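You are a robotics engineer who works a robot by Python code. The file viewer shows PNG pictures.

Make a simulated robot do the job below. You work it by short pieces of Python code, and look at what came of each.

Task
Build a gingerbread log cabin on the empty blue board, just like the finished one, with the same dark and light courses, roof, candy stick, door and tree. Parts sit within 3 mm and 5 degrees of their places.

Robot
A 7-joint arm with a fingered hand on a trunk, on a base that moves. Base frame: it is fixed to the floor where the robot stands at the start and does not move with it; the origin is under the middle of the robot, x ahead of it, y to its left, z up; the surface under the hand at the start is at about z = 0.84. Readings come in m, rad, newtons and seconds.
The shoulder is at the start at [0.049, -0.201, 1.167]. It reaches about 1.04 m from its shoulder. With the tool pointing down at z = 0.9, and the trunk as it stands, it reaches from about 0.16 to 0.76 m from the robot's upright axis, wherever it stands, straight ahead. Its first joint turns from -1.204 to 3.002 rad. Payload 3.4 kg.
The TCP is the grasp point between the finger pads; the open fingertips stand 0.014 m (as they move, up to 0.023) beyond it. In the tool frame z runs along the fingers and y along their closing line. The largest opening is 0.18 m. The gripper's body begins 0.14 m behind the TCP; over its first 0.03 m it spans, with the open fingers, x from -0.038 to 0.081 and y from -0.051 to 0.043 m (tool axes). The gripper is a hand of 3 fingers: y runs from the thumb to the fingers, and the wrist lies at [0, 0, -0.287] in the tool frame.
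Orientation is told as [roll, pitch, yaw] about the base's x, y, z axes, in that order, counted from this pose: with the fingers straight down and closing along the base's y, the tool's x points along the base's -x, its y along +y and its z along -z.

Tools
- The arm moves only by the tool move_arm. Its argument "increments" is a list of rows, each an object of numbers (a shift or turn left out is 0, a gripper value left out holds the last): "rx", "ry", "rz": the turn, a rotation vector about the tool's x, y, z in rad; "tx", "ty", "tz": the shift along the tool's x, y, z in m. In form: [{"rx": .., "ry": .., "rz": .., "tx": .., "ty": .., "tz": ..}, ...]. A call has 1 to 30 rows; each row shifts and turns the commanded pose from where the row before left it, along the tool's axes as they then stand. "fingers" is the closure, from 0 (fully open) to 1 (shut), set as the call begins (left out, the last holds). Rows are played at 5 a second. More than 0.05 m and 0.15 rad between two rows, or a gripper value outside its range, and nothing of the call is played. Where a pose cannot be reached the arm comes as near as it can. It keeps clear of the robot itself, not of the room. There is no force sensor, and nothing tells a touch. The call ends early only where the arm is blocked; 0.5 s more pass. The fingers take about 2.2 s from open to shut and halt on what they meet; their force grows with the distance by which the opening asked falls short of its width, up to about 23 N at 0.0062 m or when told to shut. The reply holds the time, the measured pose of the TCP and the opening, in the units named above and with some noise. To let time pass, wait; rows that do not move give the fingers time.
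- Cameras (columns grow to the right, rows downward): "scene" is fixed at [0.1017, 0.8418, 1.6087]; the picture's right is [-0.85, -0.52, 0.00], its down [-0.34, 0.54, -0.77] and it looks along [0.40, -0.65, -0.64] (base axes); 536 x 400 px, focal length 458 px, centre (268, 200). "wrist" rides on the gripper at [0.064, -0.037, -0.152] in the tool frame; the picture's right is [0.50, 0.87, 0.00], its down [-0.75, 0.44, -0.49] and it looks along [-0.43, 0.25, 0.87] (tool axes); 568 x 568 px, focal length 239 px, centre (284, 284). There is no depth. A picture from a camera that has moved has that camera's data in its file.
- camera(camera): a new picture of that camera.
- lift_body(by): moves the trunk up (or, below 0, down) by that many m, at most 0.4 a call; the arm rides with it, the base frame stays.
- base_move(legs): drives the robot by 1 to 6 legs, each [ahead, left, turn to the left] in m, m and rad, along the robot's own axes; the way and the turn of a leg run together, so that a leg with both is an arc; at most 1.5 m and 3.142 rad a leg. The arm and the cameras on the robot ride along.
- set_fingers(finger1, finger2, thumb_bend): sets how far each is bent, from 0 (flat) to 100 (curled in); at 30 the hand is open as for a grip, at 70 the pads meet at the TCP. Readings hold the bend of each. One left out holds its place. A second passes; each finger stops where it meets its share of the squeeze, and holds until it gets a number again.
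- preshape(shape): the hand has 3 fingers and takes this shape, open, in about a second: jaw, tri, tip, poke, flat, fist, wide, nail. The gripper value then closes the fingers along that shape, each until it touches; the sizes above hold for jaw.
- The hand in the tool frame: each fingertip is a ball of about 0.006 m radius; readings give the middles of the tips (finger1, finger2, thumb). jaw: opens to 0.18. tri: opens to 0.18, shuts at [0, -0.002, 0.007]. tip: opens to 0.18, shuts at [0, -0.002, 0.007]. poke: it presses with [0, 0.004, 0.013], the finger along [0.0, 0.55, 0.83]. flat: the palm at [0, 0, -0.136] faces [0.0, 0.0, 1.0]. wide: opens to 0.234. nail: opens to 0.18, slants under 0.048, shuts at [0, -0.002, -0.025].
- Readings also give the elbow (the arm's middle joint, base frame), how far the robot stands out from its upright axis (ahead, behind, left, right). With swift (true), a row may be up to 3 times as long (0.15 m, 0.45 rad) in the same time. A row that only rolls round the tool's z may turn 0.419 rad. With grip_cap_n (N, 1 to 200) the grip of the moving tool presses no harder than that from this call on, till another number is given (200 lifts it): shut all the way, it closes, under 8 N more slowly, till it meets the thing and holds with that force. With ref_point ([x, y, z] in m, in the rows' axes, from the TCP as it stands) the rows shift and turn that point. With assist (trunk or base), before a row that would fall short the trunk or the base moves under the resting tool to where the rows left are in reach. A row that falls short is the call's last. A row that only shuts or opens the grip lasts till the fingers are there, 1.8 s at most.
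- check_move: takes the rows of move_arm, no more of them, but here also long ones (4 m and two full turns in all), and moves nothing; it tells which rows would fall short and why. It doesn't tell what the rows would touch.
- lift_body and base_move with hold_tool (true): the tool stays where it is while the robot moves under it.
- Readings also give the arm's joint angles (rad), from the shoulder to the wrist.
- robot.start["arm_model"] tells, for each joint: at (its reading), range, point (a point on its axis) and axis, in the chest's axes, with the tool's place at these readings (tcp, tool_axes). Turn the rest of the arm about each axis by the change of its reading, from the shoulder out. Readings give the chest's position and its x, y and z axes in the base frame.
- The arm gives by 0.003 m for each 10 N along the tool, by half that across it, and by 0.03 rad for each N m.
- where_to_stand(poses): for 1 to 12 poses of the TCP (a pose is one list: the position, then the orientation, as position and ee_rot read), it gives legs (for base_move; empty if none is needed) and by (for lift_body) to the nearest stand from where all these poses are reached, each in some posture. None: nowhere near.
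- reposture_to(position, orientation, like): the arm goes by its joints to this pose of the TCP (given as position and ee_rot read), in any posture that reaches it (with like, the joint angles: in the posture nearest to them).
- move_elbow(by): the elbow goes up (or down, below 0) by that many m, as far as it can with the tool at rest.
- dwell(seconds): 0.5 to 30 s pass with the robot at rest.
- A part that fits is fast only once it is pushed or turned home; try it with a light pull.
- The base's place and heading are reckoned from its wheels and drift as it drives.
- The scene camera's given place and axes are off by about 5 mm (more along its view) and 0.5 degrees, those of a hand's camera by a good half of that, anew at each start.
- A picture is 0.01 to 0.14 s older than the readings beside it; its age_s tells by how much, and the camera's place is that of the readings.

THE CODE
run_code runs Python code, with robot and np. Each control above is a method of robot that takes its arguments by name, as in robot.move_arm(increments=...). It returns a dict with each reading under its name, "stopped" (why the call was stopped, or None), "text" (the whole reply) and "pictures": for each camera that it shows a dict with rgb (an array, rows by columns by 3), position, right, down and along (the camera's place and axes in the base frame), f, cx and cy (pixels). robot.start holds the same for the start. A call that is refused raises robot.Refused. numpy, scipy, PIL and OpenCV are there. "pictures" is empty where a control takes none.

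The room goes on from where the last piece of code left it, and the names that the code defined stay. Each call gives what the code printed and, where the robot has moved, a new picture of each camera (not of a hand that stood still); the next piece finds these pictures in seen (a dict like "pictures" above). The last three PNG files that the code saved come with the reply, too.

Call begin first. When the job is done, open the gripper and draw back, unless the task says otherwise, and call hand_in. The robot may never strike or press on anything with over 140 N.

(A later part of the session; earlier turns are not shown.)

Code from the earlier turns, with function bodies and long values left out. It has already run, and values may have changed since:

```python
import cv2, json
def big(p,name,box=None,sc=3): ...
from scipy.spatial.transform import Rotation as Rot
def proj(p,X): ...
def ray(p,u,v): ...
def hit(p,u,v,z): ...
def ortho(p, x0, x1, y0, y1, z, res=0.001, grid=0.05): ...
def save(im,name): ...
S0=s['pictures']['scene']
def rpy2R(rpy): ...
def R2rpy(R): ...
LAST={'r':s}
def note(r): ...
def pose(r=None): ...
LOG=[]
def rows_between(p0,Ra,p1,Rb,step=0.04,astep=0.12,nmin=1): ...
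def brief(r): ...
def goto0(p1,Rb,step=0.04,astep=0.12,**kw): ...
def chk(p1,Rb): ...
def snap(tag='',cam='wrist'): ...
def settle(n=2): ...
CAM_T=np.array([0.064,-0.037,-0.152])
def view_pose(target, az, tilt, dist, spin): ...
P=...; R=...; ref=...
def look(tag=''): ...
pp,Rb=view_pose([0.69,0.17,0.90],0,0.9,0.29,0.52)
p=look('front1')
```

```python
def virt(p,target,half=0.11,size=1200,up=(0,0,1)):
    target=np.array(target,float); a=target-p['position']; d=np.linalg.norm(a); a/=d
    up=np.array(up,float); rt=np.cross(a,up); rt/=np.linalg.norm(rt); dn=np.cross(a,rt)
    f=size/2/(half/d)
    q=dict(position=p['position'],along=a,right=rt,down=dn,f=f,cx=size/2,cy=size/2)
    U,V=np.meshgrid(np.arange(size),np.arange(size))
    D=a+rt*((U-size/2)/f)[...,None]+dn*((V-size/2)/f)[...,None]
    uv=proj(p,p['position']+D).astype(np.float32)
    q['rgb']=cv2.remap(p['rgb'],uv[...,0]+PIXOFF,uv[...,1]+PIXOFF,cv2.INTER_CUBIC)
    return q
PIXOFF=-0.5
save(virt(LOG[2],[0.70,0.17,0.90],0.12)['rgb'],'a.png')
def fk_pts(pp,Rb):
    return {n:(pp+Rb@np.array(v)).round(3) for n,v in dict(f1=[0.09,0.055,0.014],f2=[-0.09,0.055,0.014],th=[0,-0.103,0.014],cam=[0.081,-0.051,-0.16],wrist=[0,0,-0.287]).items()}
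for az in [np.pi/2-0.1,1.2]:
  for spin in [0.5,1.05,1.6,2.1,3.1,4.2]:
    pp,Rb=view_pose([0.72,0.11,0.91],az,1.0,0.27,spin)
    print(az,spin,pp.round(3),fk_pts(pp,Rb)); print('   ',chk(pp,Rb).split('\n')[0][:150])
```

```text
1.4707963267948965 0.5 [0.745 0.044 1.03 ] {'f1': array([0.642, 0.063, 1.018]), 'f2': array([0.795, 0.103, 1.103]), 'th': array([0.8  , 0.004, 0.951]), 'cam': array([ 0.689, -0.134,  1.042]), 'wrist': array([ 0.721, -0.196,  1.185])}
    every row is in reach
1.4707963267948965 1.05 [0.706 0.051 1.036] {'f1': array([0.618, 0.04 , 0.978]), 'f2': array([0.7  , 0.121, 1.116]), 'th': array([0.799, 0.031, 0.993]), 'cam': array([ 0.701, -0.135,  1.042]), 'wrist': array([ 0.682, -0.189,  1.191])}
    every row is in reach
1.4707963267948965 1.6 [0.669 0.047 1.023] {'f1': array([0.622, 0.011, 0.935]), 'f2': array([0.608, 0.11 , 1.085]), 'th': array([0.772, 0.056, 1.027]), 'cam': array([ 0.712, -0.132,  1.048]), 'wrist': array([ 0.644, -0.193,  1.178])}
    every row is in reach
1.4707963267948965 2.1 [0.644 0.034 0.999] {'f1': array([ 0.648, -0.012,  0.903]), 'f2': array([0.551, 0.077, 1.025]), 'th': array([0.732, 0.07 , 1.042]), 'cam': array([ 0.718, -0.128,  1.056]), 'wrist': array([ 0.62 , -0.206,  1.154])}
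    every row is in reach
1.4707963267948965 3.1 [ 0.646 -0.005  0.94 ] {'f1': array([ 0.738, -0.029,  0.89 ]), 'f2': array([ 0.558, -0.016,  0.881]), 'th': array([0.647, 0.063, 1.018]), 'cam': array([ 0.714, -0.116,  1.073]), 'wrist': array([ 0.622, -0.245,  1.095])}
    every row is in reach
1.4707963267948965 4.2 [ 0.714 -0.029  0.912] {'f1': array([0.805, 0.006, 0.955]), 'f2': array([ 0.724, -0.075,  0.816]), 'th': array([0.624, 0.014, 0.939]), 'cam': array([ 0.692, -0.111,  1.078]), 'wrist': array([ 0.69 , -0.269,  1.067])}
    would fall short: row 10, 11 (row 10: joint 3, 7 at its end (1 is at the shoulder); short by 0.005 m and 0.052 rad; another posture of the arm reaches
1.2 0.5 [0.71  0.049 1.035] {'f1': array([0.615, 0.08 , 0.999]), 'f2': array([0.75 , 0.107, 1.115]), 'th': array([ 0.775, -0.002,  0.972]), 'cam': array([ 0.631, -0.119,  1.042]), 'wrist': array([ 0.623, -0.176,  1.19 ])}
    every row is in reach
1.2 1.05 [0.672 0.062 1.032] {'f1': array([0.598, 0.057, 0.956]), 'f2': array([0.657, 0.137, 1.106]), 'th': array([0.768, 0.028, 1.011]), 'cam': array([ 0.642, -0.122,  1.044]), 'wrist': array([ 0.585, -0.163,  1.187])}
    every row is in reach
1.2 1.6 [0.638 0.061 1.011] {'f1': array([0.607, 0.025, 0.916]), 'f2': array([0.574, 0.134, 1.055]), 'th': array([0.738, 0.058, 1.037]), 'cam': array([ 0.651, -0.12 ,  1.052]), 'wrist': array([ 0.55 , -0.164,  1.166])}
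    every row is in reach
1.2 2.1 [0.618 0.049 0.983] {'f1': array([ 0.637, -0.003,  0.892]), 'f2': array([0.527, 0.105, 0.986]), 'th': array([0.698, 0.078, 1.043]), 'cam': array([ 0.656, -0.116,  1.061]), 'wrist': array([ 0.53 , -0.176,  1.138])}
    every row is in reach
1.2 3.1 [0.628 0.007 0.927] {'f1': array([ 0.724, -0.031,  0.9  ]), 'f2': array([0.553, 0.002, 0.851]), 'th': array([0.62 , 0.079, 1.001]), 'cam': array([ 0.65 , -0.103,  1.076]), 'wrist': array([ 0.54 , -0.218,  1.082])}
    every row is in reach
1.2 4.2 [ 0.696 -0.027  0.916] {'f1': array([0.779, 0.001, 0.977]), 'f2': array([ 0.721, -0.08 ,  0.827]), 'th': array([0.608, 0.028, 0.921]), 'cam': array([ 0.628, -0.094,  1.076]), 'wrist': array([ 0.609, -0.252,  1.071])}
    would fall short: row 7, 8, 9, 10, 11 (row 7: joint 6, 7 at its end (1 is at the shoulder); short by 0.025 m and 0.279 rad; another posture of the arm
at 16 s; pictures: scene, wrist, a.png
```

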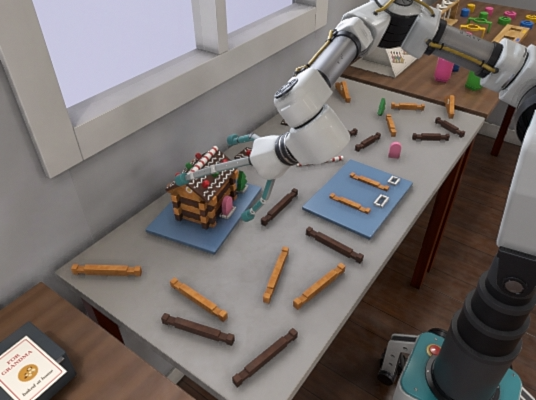

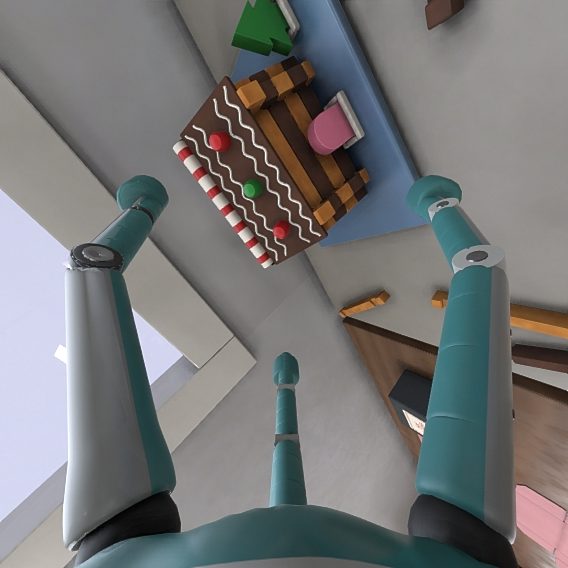

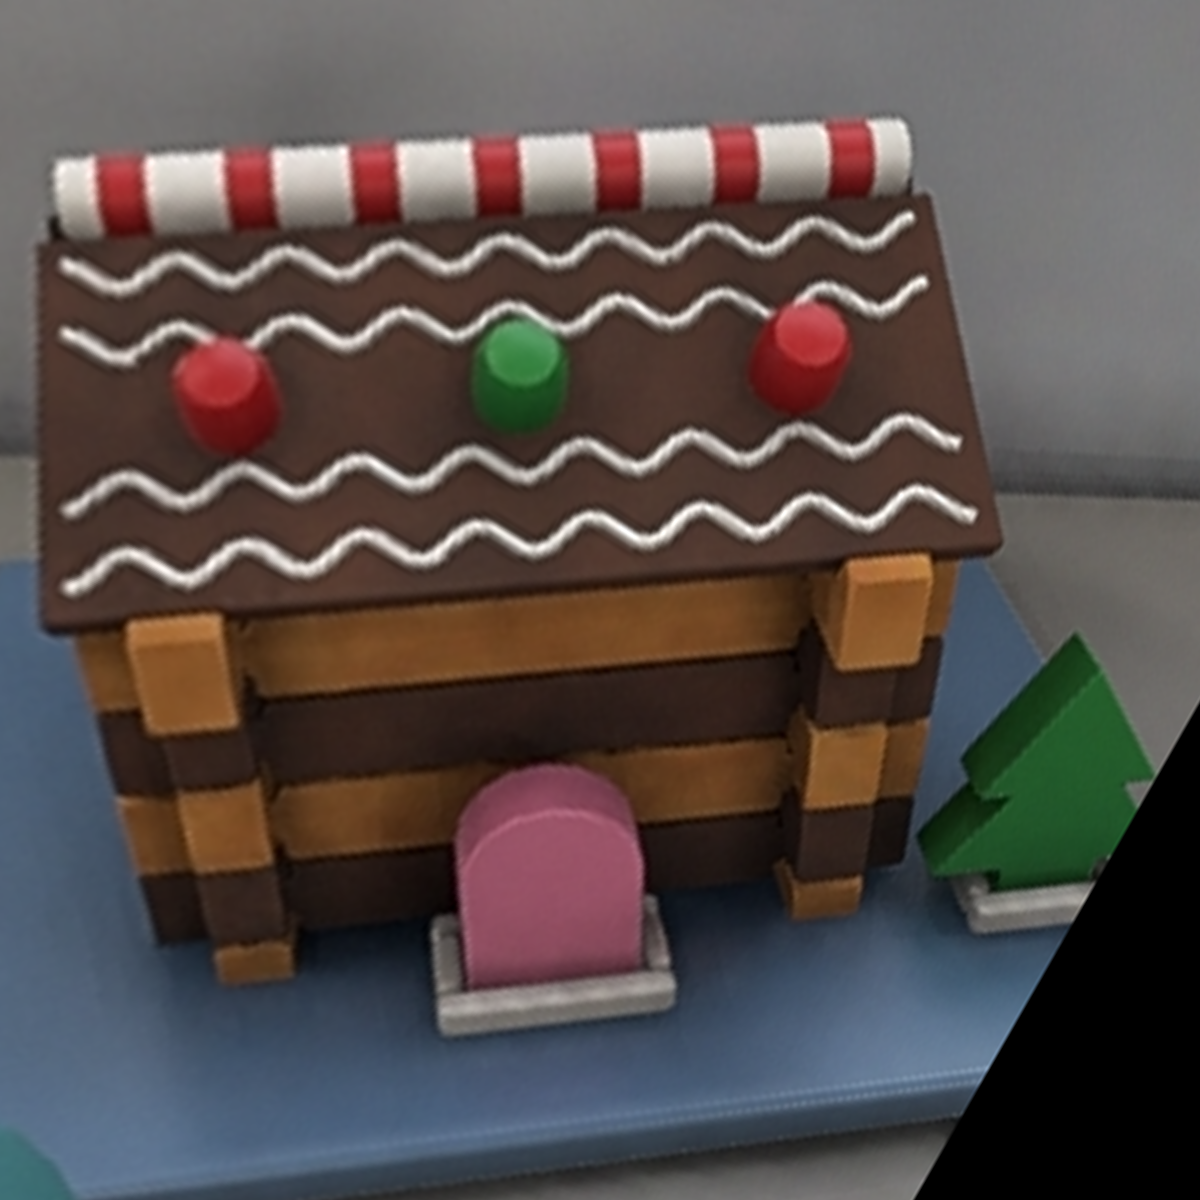

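```python
def tri(obs):
    A=np.zeros((3,3));b=np.zeros(3)
    for p,u,v in obs:
        d=ray(p,u,v);M=np.eye(3)-np.outer(d,d);A+=M;b+=M@p['position']
    X=np.linalg.solve(A,b)
    return X,[np.round(proj(p,X)-[u,v],1) for p,u,v in obs]
print(tri([(S0,50,177),(LOG[2],256,362)]))
print(tri([(S0,185,180),(LOG[2],267,265),(LOG[0],382,493)]))
print(tri([(S0,216,148),(LOG[2],177,146)]))
big(LOG[1],'a.png',sc=2.5)
```

```text
(array([0.85806147, 0.4470642 , 1.05516902]), [array([0.2, 1.5]), array([-1.5,  0.3])])
(array([0.68379025, 0.24978317, 0.99223402]), [array([-0.2,  0.3]), array([-1.2, -1. ]), array([0.8, 0.2])])
(array([0.69338641, 0.12105337, 0.99805412]), [array([-0.1,  1.5]), array([-4.7, -0.4])])
at 16 s; pictures: a.png
```

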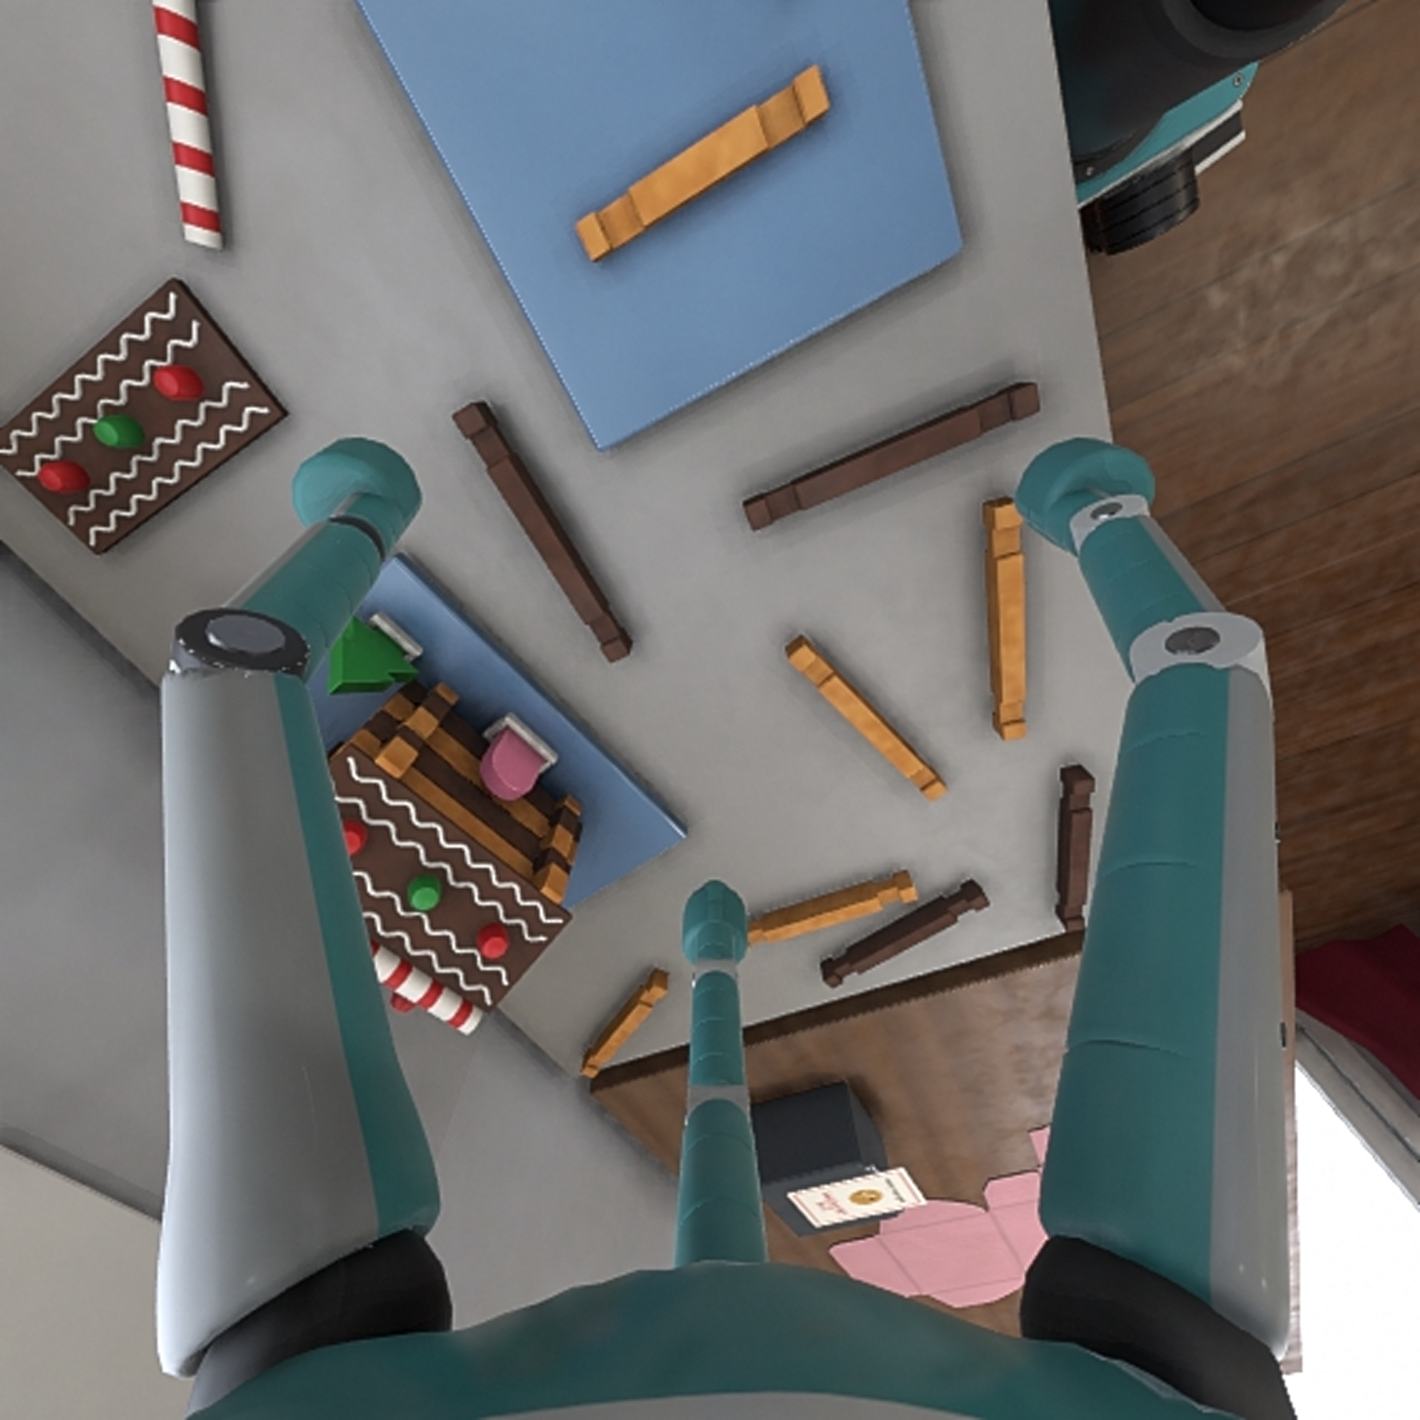

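```python
P,R=pose()
goto0(P-R[:,2]*0.10+np.array([0,0,0.02]),R); look('front2')
pp,Rb=view_pose([0.70,0.11,0.935],1.62,1.1,0.27,1.75)
print(pp,fk_pts(pp,Rb))
mid=pp+np.array([-0.10,-0.06,0.05])
print(chk(mid,Rb))
goto0(mid,Rb); look('side0')
goto0(pp,Rb); p=look('side1')
save(virt(p,[0.69,0.12,0.92],0.11)['rgb'],'a.png')
```

```text
front2 3 pos [0.5277 0.2343 1.0973] rpy [-0.557, -0.745, 0.742] camT [ 0.0635 -0.0376 -0.1512] [-0.467  -0.2679  1.0229] q [2.126, -0.162, -1.557, 1.62, -1.995, 1.672, 2.806]
[0.6589336  0.02932963 1.04080568] {'f1': array([ 0.618, -0.004,  0.949]), 'f2': array([0.59 , 0.076, 1.108]), 'th': array([0.76 , 0.053, 1.046]), 'cam': array([ 0.729, -0.143,  1.048]), 'wrist': array([ 0.672, -0.226,  1.171])}
every row is in reach
fingertips at the last pose, as now bent (base frame): [[0.523, -0.067, 1.008], [0.498, 0.006, 1.155], [0.652, -0.015, 1.098]]
side0 4 pos [ 0.5573 -0.0332  1.0915] rpy [-0.242, -1.083, 1.897] camT [ 0.0634 -0.0367 -0.1534] [-0.465  -0.2699  1.0234] q [1.431, 0.937, -1.222, 1.613, -0.761, 1.143, 0.319]
side1 5 pos [0.6581 0.0296 1.0397] rpy [-0.253, -1.088, 1.901] camT [ 0.0648 -0.0382 -0.152 ] [-0.466  -0.2694  1.0223] q [1.421, 0.641, -1.272, 1.225, -0.791, 1.164, 0.176]
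at 24 s; pictures: scene, wrist, a.png
```

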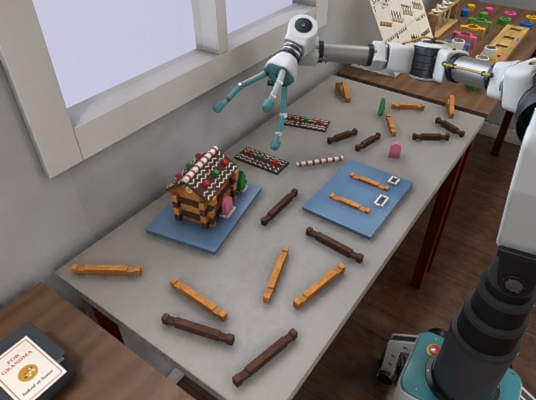

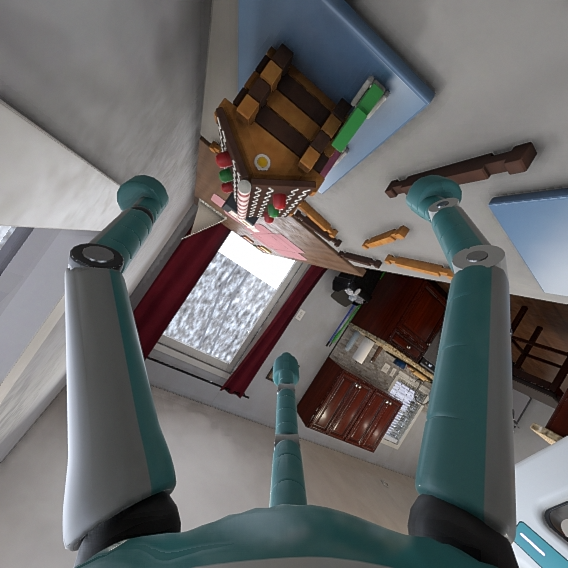

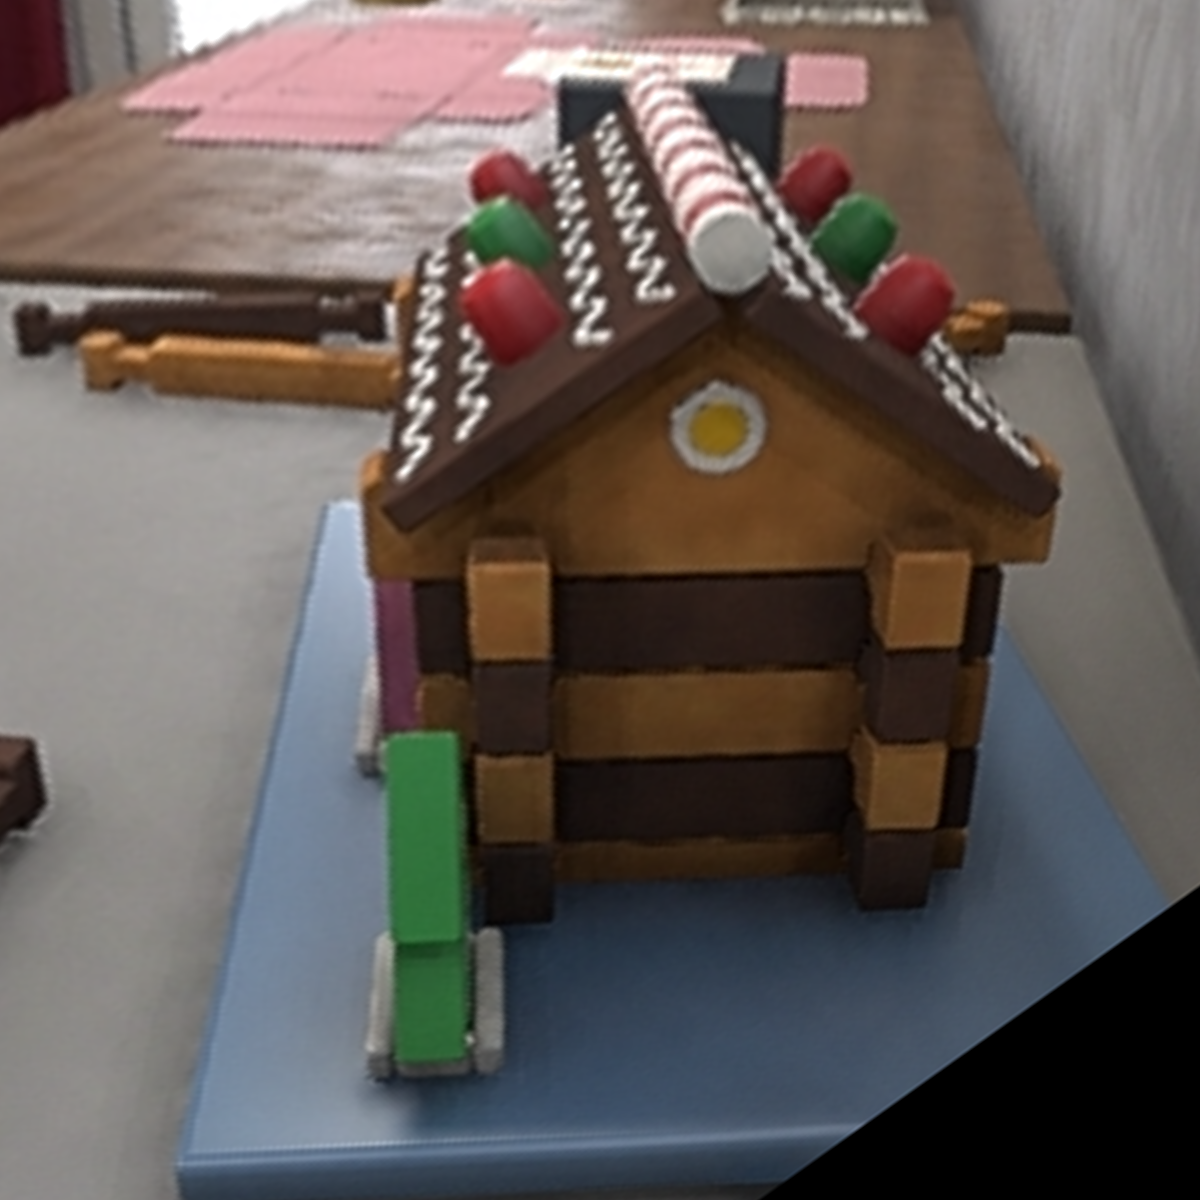

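```python
goto0(mid,Rb)
def down(yaw): return rpy2R([0,0,yaw])
goto0([0.55,-0.12,1.03],down(2.0)); look('t1')
goto0([0.58,-0.20,0.99],down(2.62)); p1=look('t2')
goto0([0.56,-0.42,0.99],down(2.62)); p2=look('t3')
goto0([0.54,-0.56,1.0],down(2.62)); p3=look('t4')
big(p1,'a.png',sc=2);big(p2,'b.png',sc=2);big(p3,'c.png',sc=2)
```

```text
t1 6 pos [ 0.5514 -0.1205  1.0303] rpy [0.003, -0.002, 2.006] camT [ 0.0639 -0.0381 -0.1514] [-0.4693 -0.2669  1.0251] q [1.909, 0.658, -1.545, 1.546, -1.379, 1.756, 0.475]
t2 7 pos [ 0.5803 -0.2012  0.9907] rpy [0.003, -0.002, 2.618] camT [ 0.0639 -0.0371 -0.1514] [-0.4649 -0.2704  1.0242] q [1.831, 0.789, -1.538, 1.501, -1.468, 1.735, -0.325]
t3 8 pos [ 0.5593 -0.419   0.9897] rpy [0.002, 0.003, 2.616] camT [ 0.0633 -0.0359 -0.1525] [-0.4665 -0.2683  1.0227] q [1.869, 1.154, -1.55, 1.426, -1.529, 1.784, -0.768]
t4 9 pos [ 0.5427 -0.5626  0.998 ] rpy [0.001, 0.001, 2.625] camT [ 0.0642 -0.0371 -0.1518] [-0.4652 -0.269   1.0243] q [1.88, 1.258, -1.515, 1.175, -1.62, 1.831, -1.145]
at 37 s; pictures: scene, wrist, a.png, b.png, c.png
```

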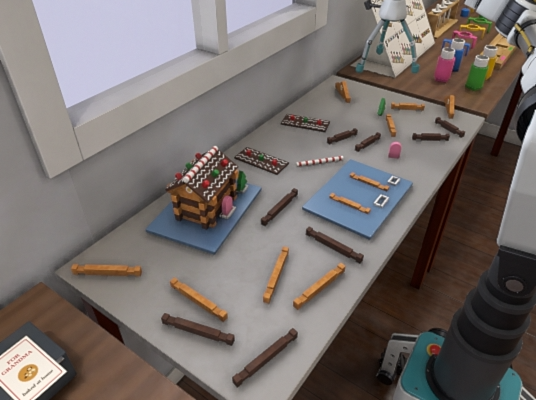

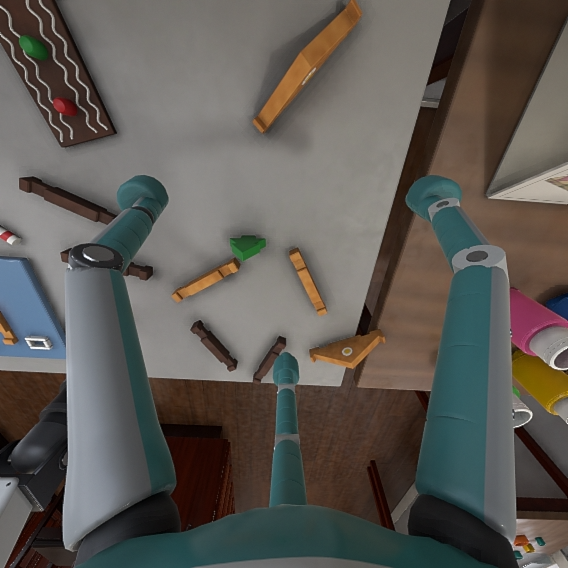

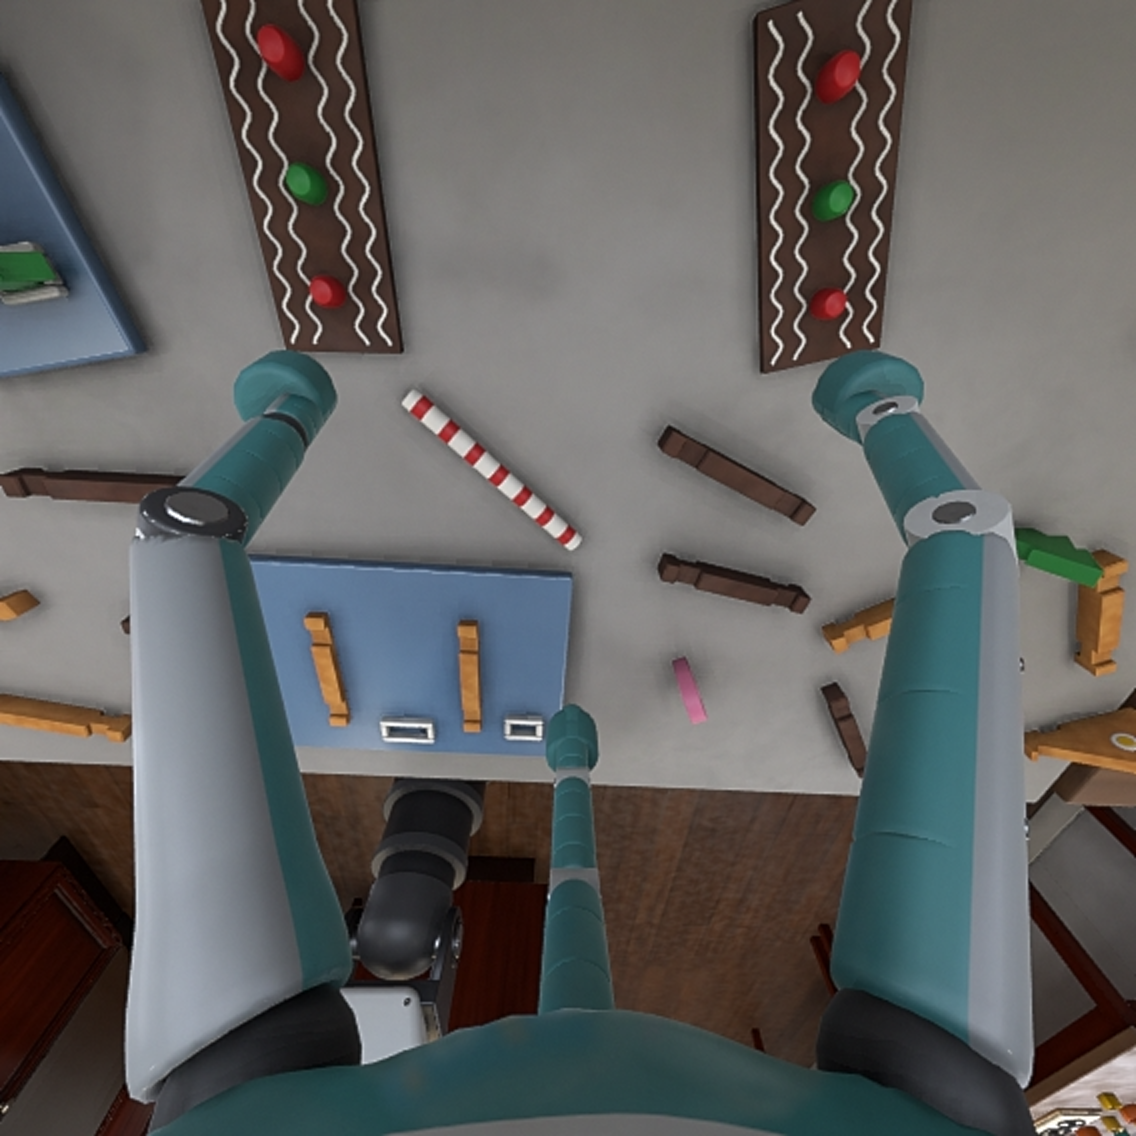

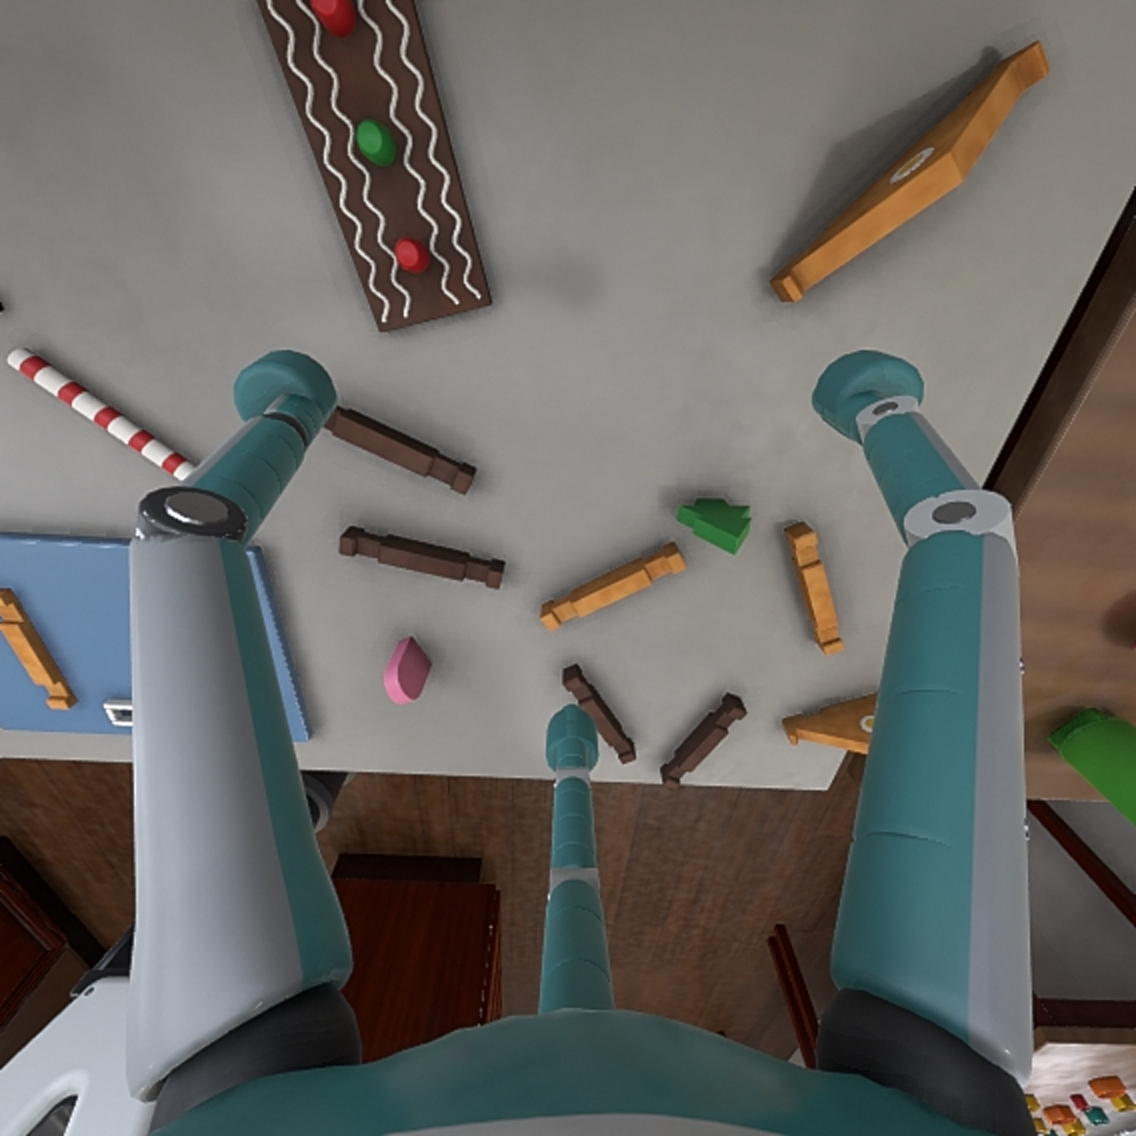

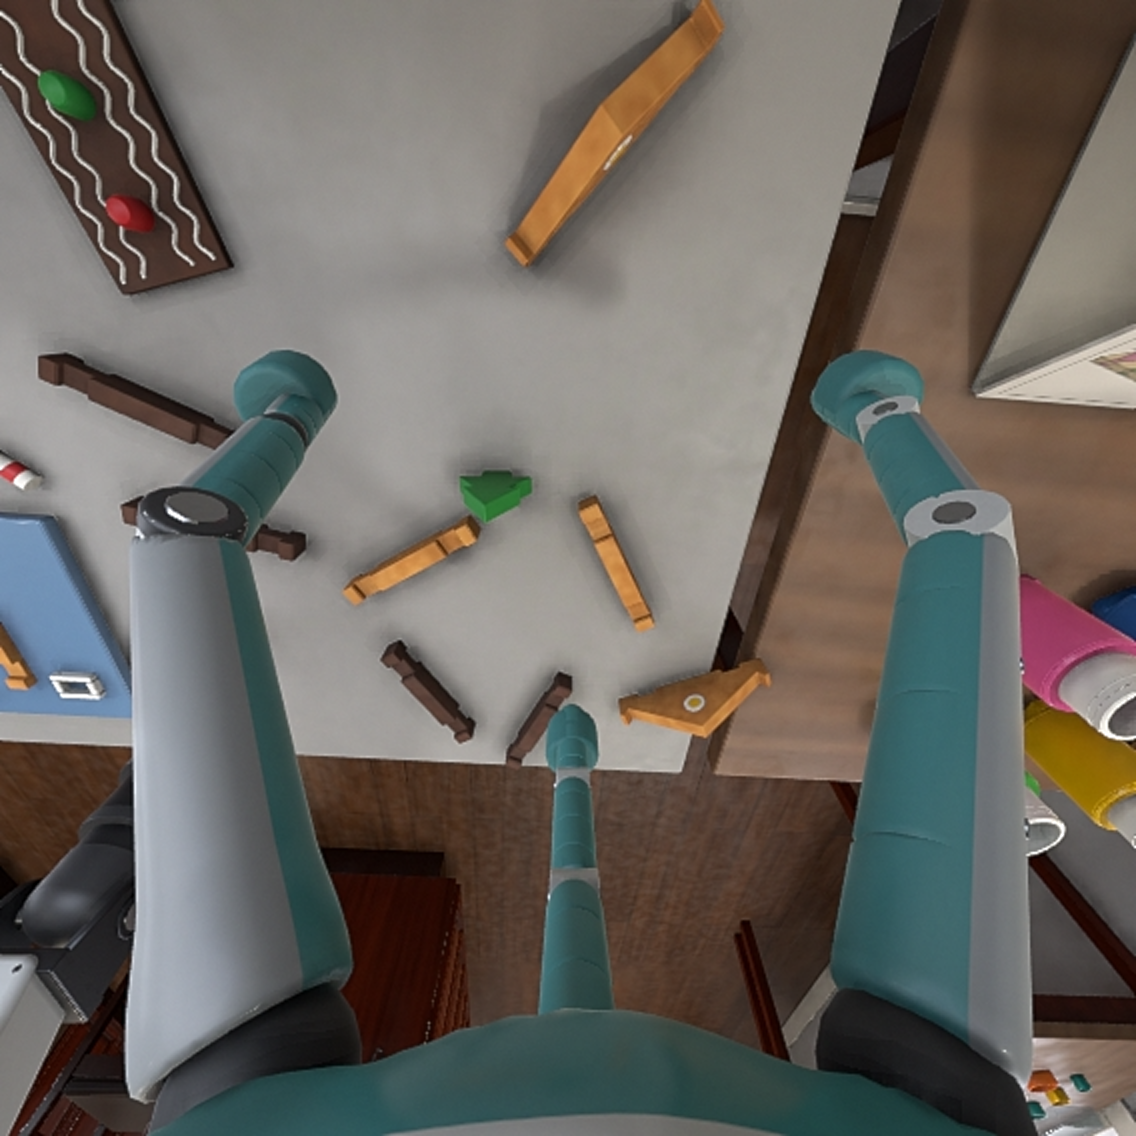

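```python
goto0([0.42,-0.50,1.02],down(2.62)); look('t5')
goto0([0.36,-0.36,1.0],down(2.62)); look('t6')
B0=np.array([0.395,-0.06])
CAL=[]
def camabove(xy,z,yaw,back=0.0):
    Rb=down(yaw); off=Rb@CAM_T; d=off[:2]/np.linalg.norm(off[:2])
    return np.array([xy[0]-off[0]+back*d[0],xy[1]-off[1]+back*d[1],z]),Rb
for yaw,z in [(2.62,0.93),(3.6,0.93),(4.6,0.93),(3.14,0.97),(1.6,0.93),(0.6,0.93)]:
    pp,Rb=camabove(B0,z,yaw,0.03)
    t=chk(pp,Rb).split('\n')[0]
    if 'every' not in t: print(yaw,t); continue
    P,R=pose()
    if P[2]>0.985: goto0([pp[0],pp[1],P[2]],R)
    goto0(pp,Rb); CAL.append(look('cal'))
big(CAL[0],'a.png',sc=2);big(CAL[2],'b.png',sc=2);big(LOG[10],'c.png',sc=2)
```

```text
t5 10 pos [ 0.4195 -0.4973  1.0187] rpy [-0.001, 0.002, 2.617] camT [ 0.0651 -0.0379 -0.1537] [-0.4655 -0.2701  1.0247] q [1.894, 1.52, -1.426, 1.693, -1.518, 1.932, -0.862]
t6 11 pos [ 0.3601 -0.3582  1.0018] rpy [-0.002, 0.0, 2.624] camT [ 0.0643 -0.0349 -0.1525] [-0.4636 -0.2711  1.023 ] q [1.831, 1.499, -1.381, 2.11, -1.379, 1.864, -0.412]
cal 12 pos [ 0.3517 -0.0611  0.9302] rpy [-0.002, 0.0, 2.624] camT [ 0.0626 -0.0373 -0.1516] [-0.4646 -0.2693  1.0239] q [1.766, 0.663, -1.525, 2.196, -1.45, 1.611, 0.485]
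cal 13 pos [ 0.3695 -0.0945  0.93  ] rpy [-0.007, -0.003, -2.694] camT [ 0.0647 -0.0366 -0.1527] [-0.468  -0.2721  1.0226] q [1.721, 0.768, -1.484, 2.176, -1.463, 1.651, -0.606]
cal 14 pos [ 0.4126 -0.0997  0.93  ] rpy [-0.001, -0.004, -1.681] camT [ 0.0627 -0.0371 -0.1517] [-0.4661 -0.2688  1.0217] q [1.693, 0.761, -1.457, 2.059, -1.496, 1.686, -1.731]
cal 15 pos [ 0.3574 -0.0825  0.97  ] rpy [-0.002, 0.003, -3.136] camT [ 0.0637 -0.036  -0.1517] [-0.4657 -0.2708  1.024 ] q [1.819, 0.728, -1.47, 2.183, -1.367, 1.67, -0.105]
cal 16 pos [ 0.3729 -0.0226  0.9297] rpy [0.002, 0.004, 1.597] camT [ 0.0634 -0.0371 -0.153 ] [-0.4662 -0.2716  1.0225] q [1.852, 0.548, -1.618, 2.084, -1.414, 1.543, 1.504]
cal 17 pos [ 0.4124 -0.0213  0.9283] rpy [0.002, -0.006, 0.599] camT [ 0.0631 -0.037  -0.1517] [-0.4666 -0.2682  1.0216] q [1.885, 0.548, -1.676, 1.979, -1.403, 1.504, 2.388]
at 61 s; pictures: scene, wrist, a.png, b.png, c.png
```

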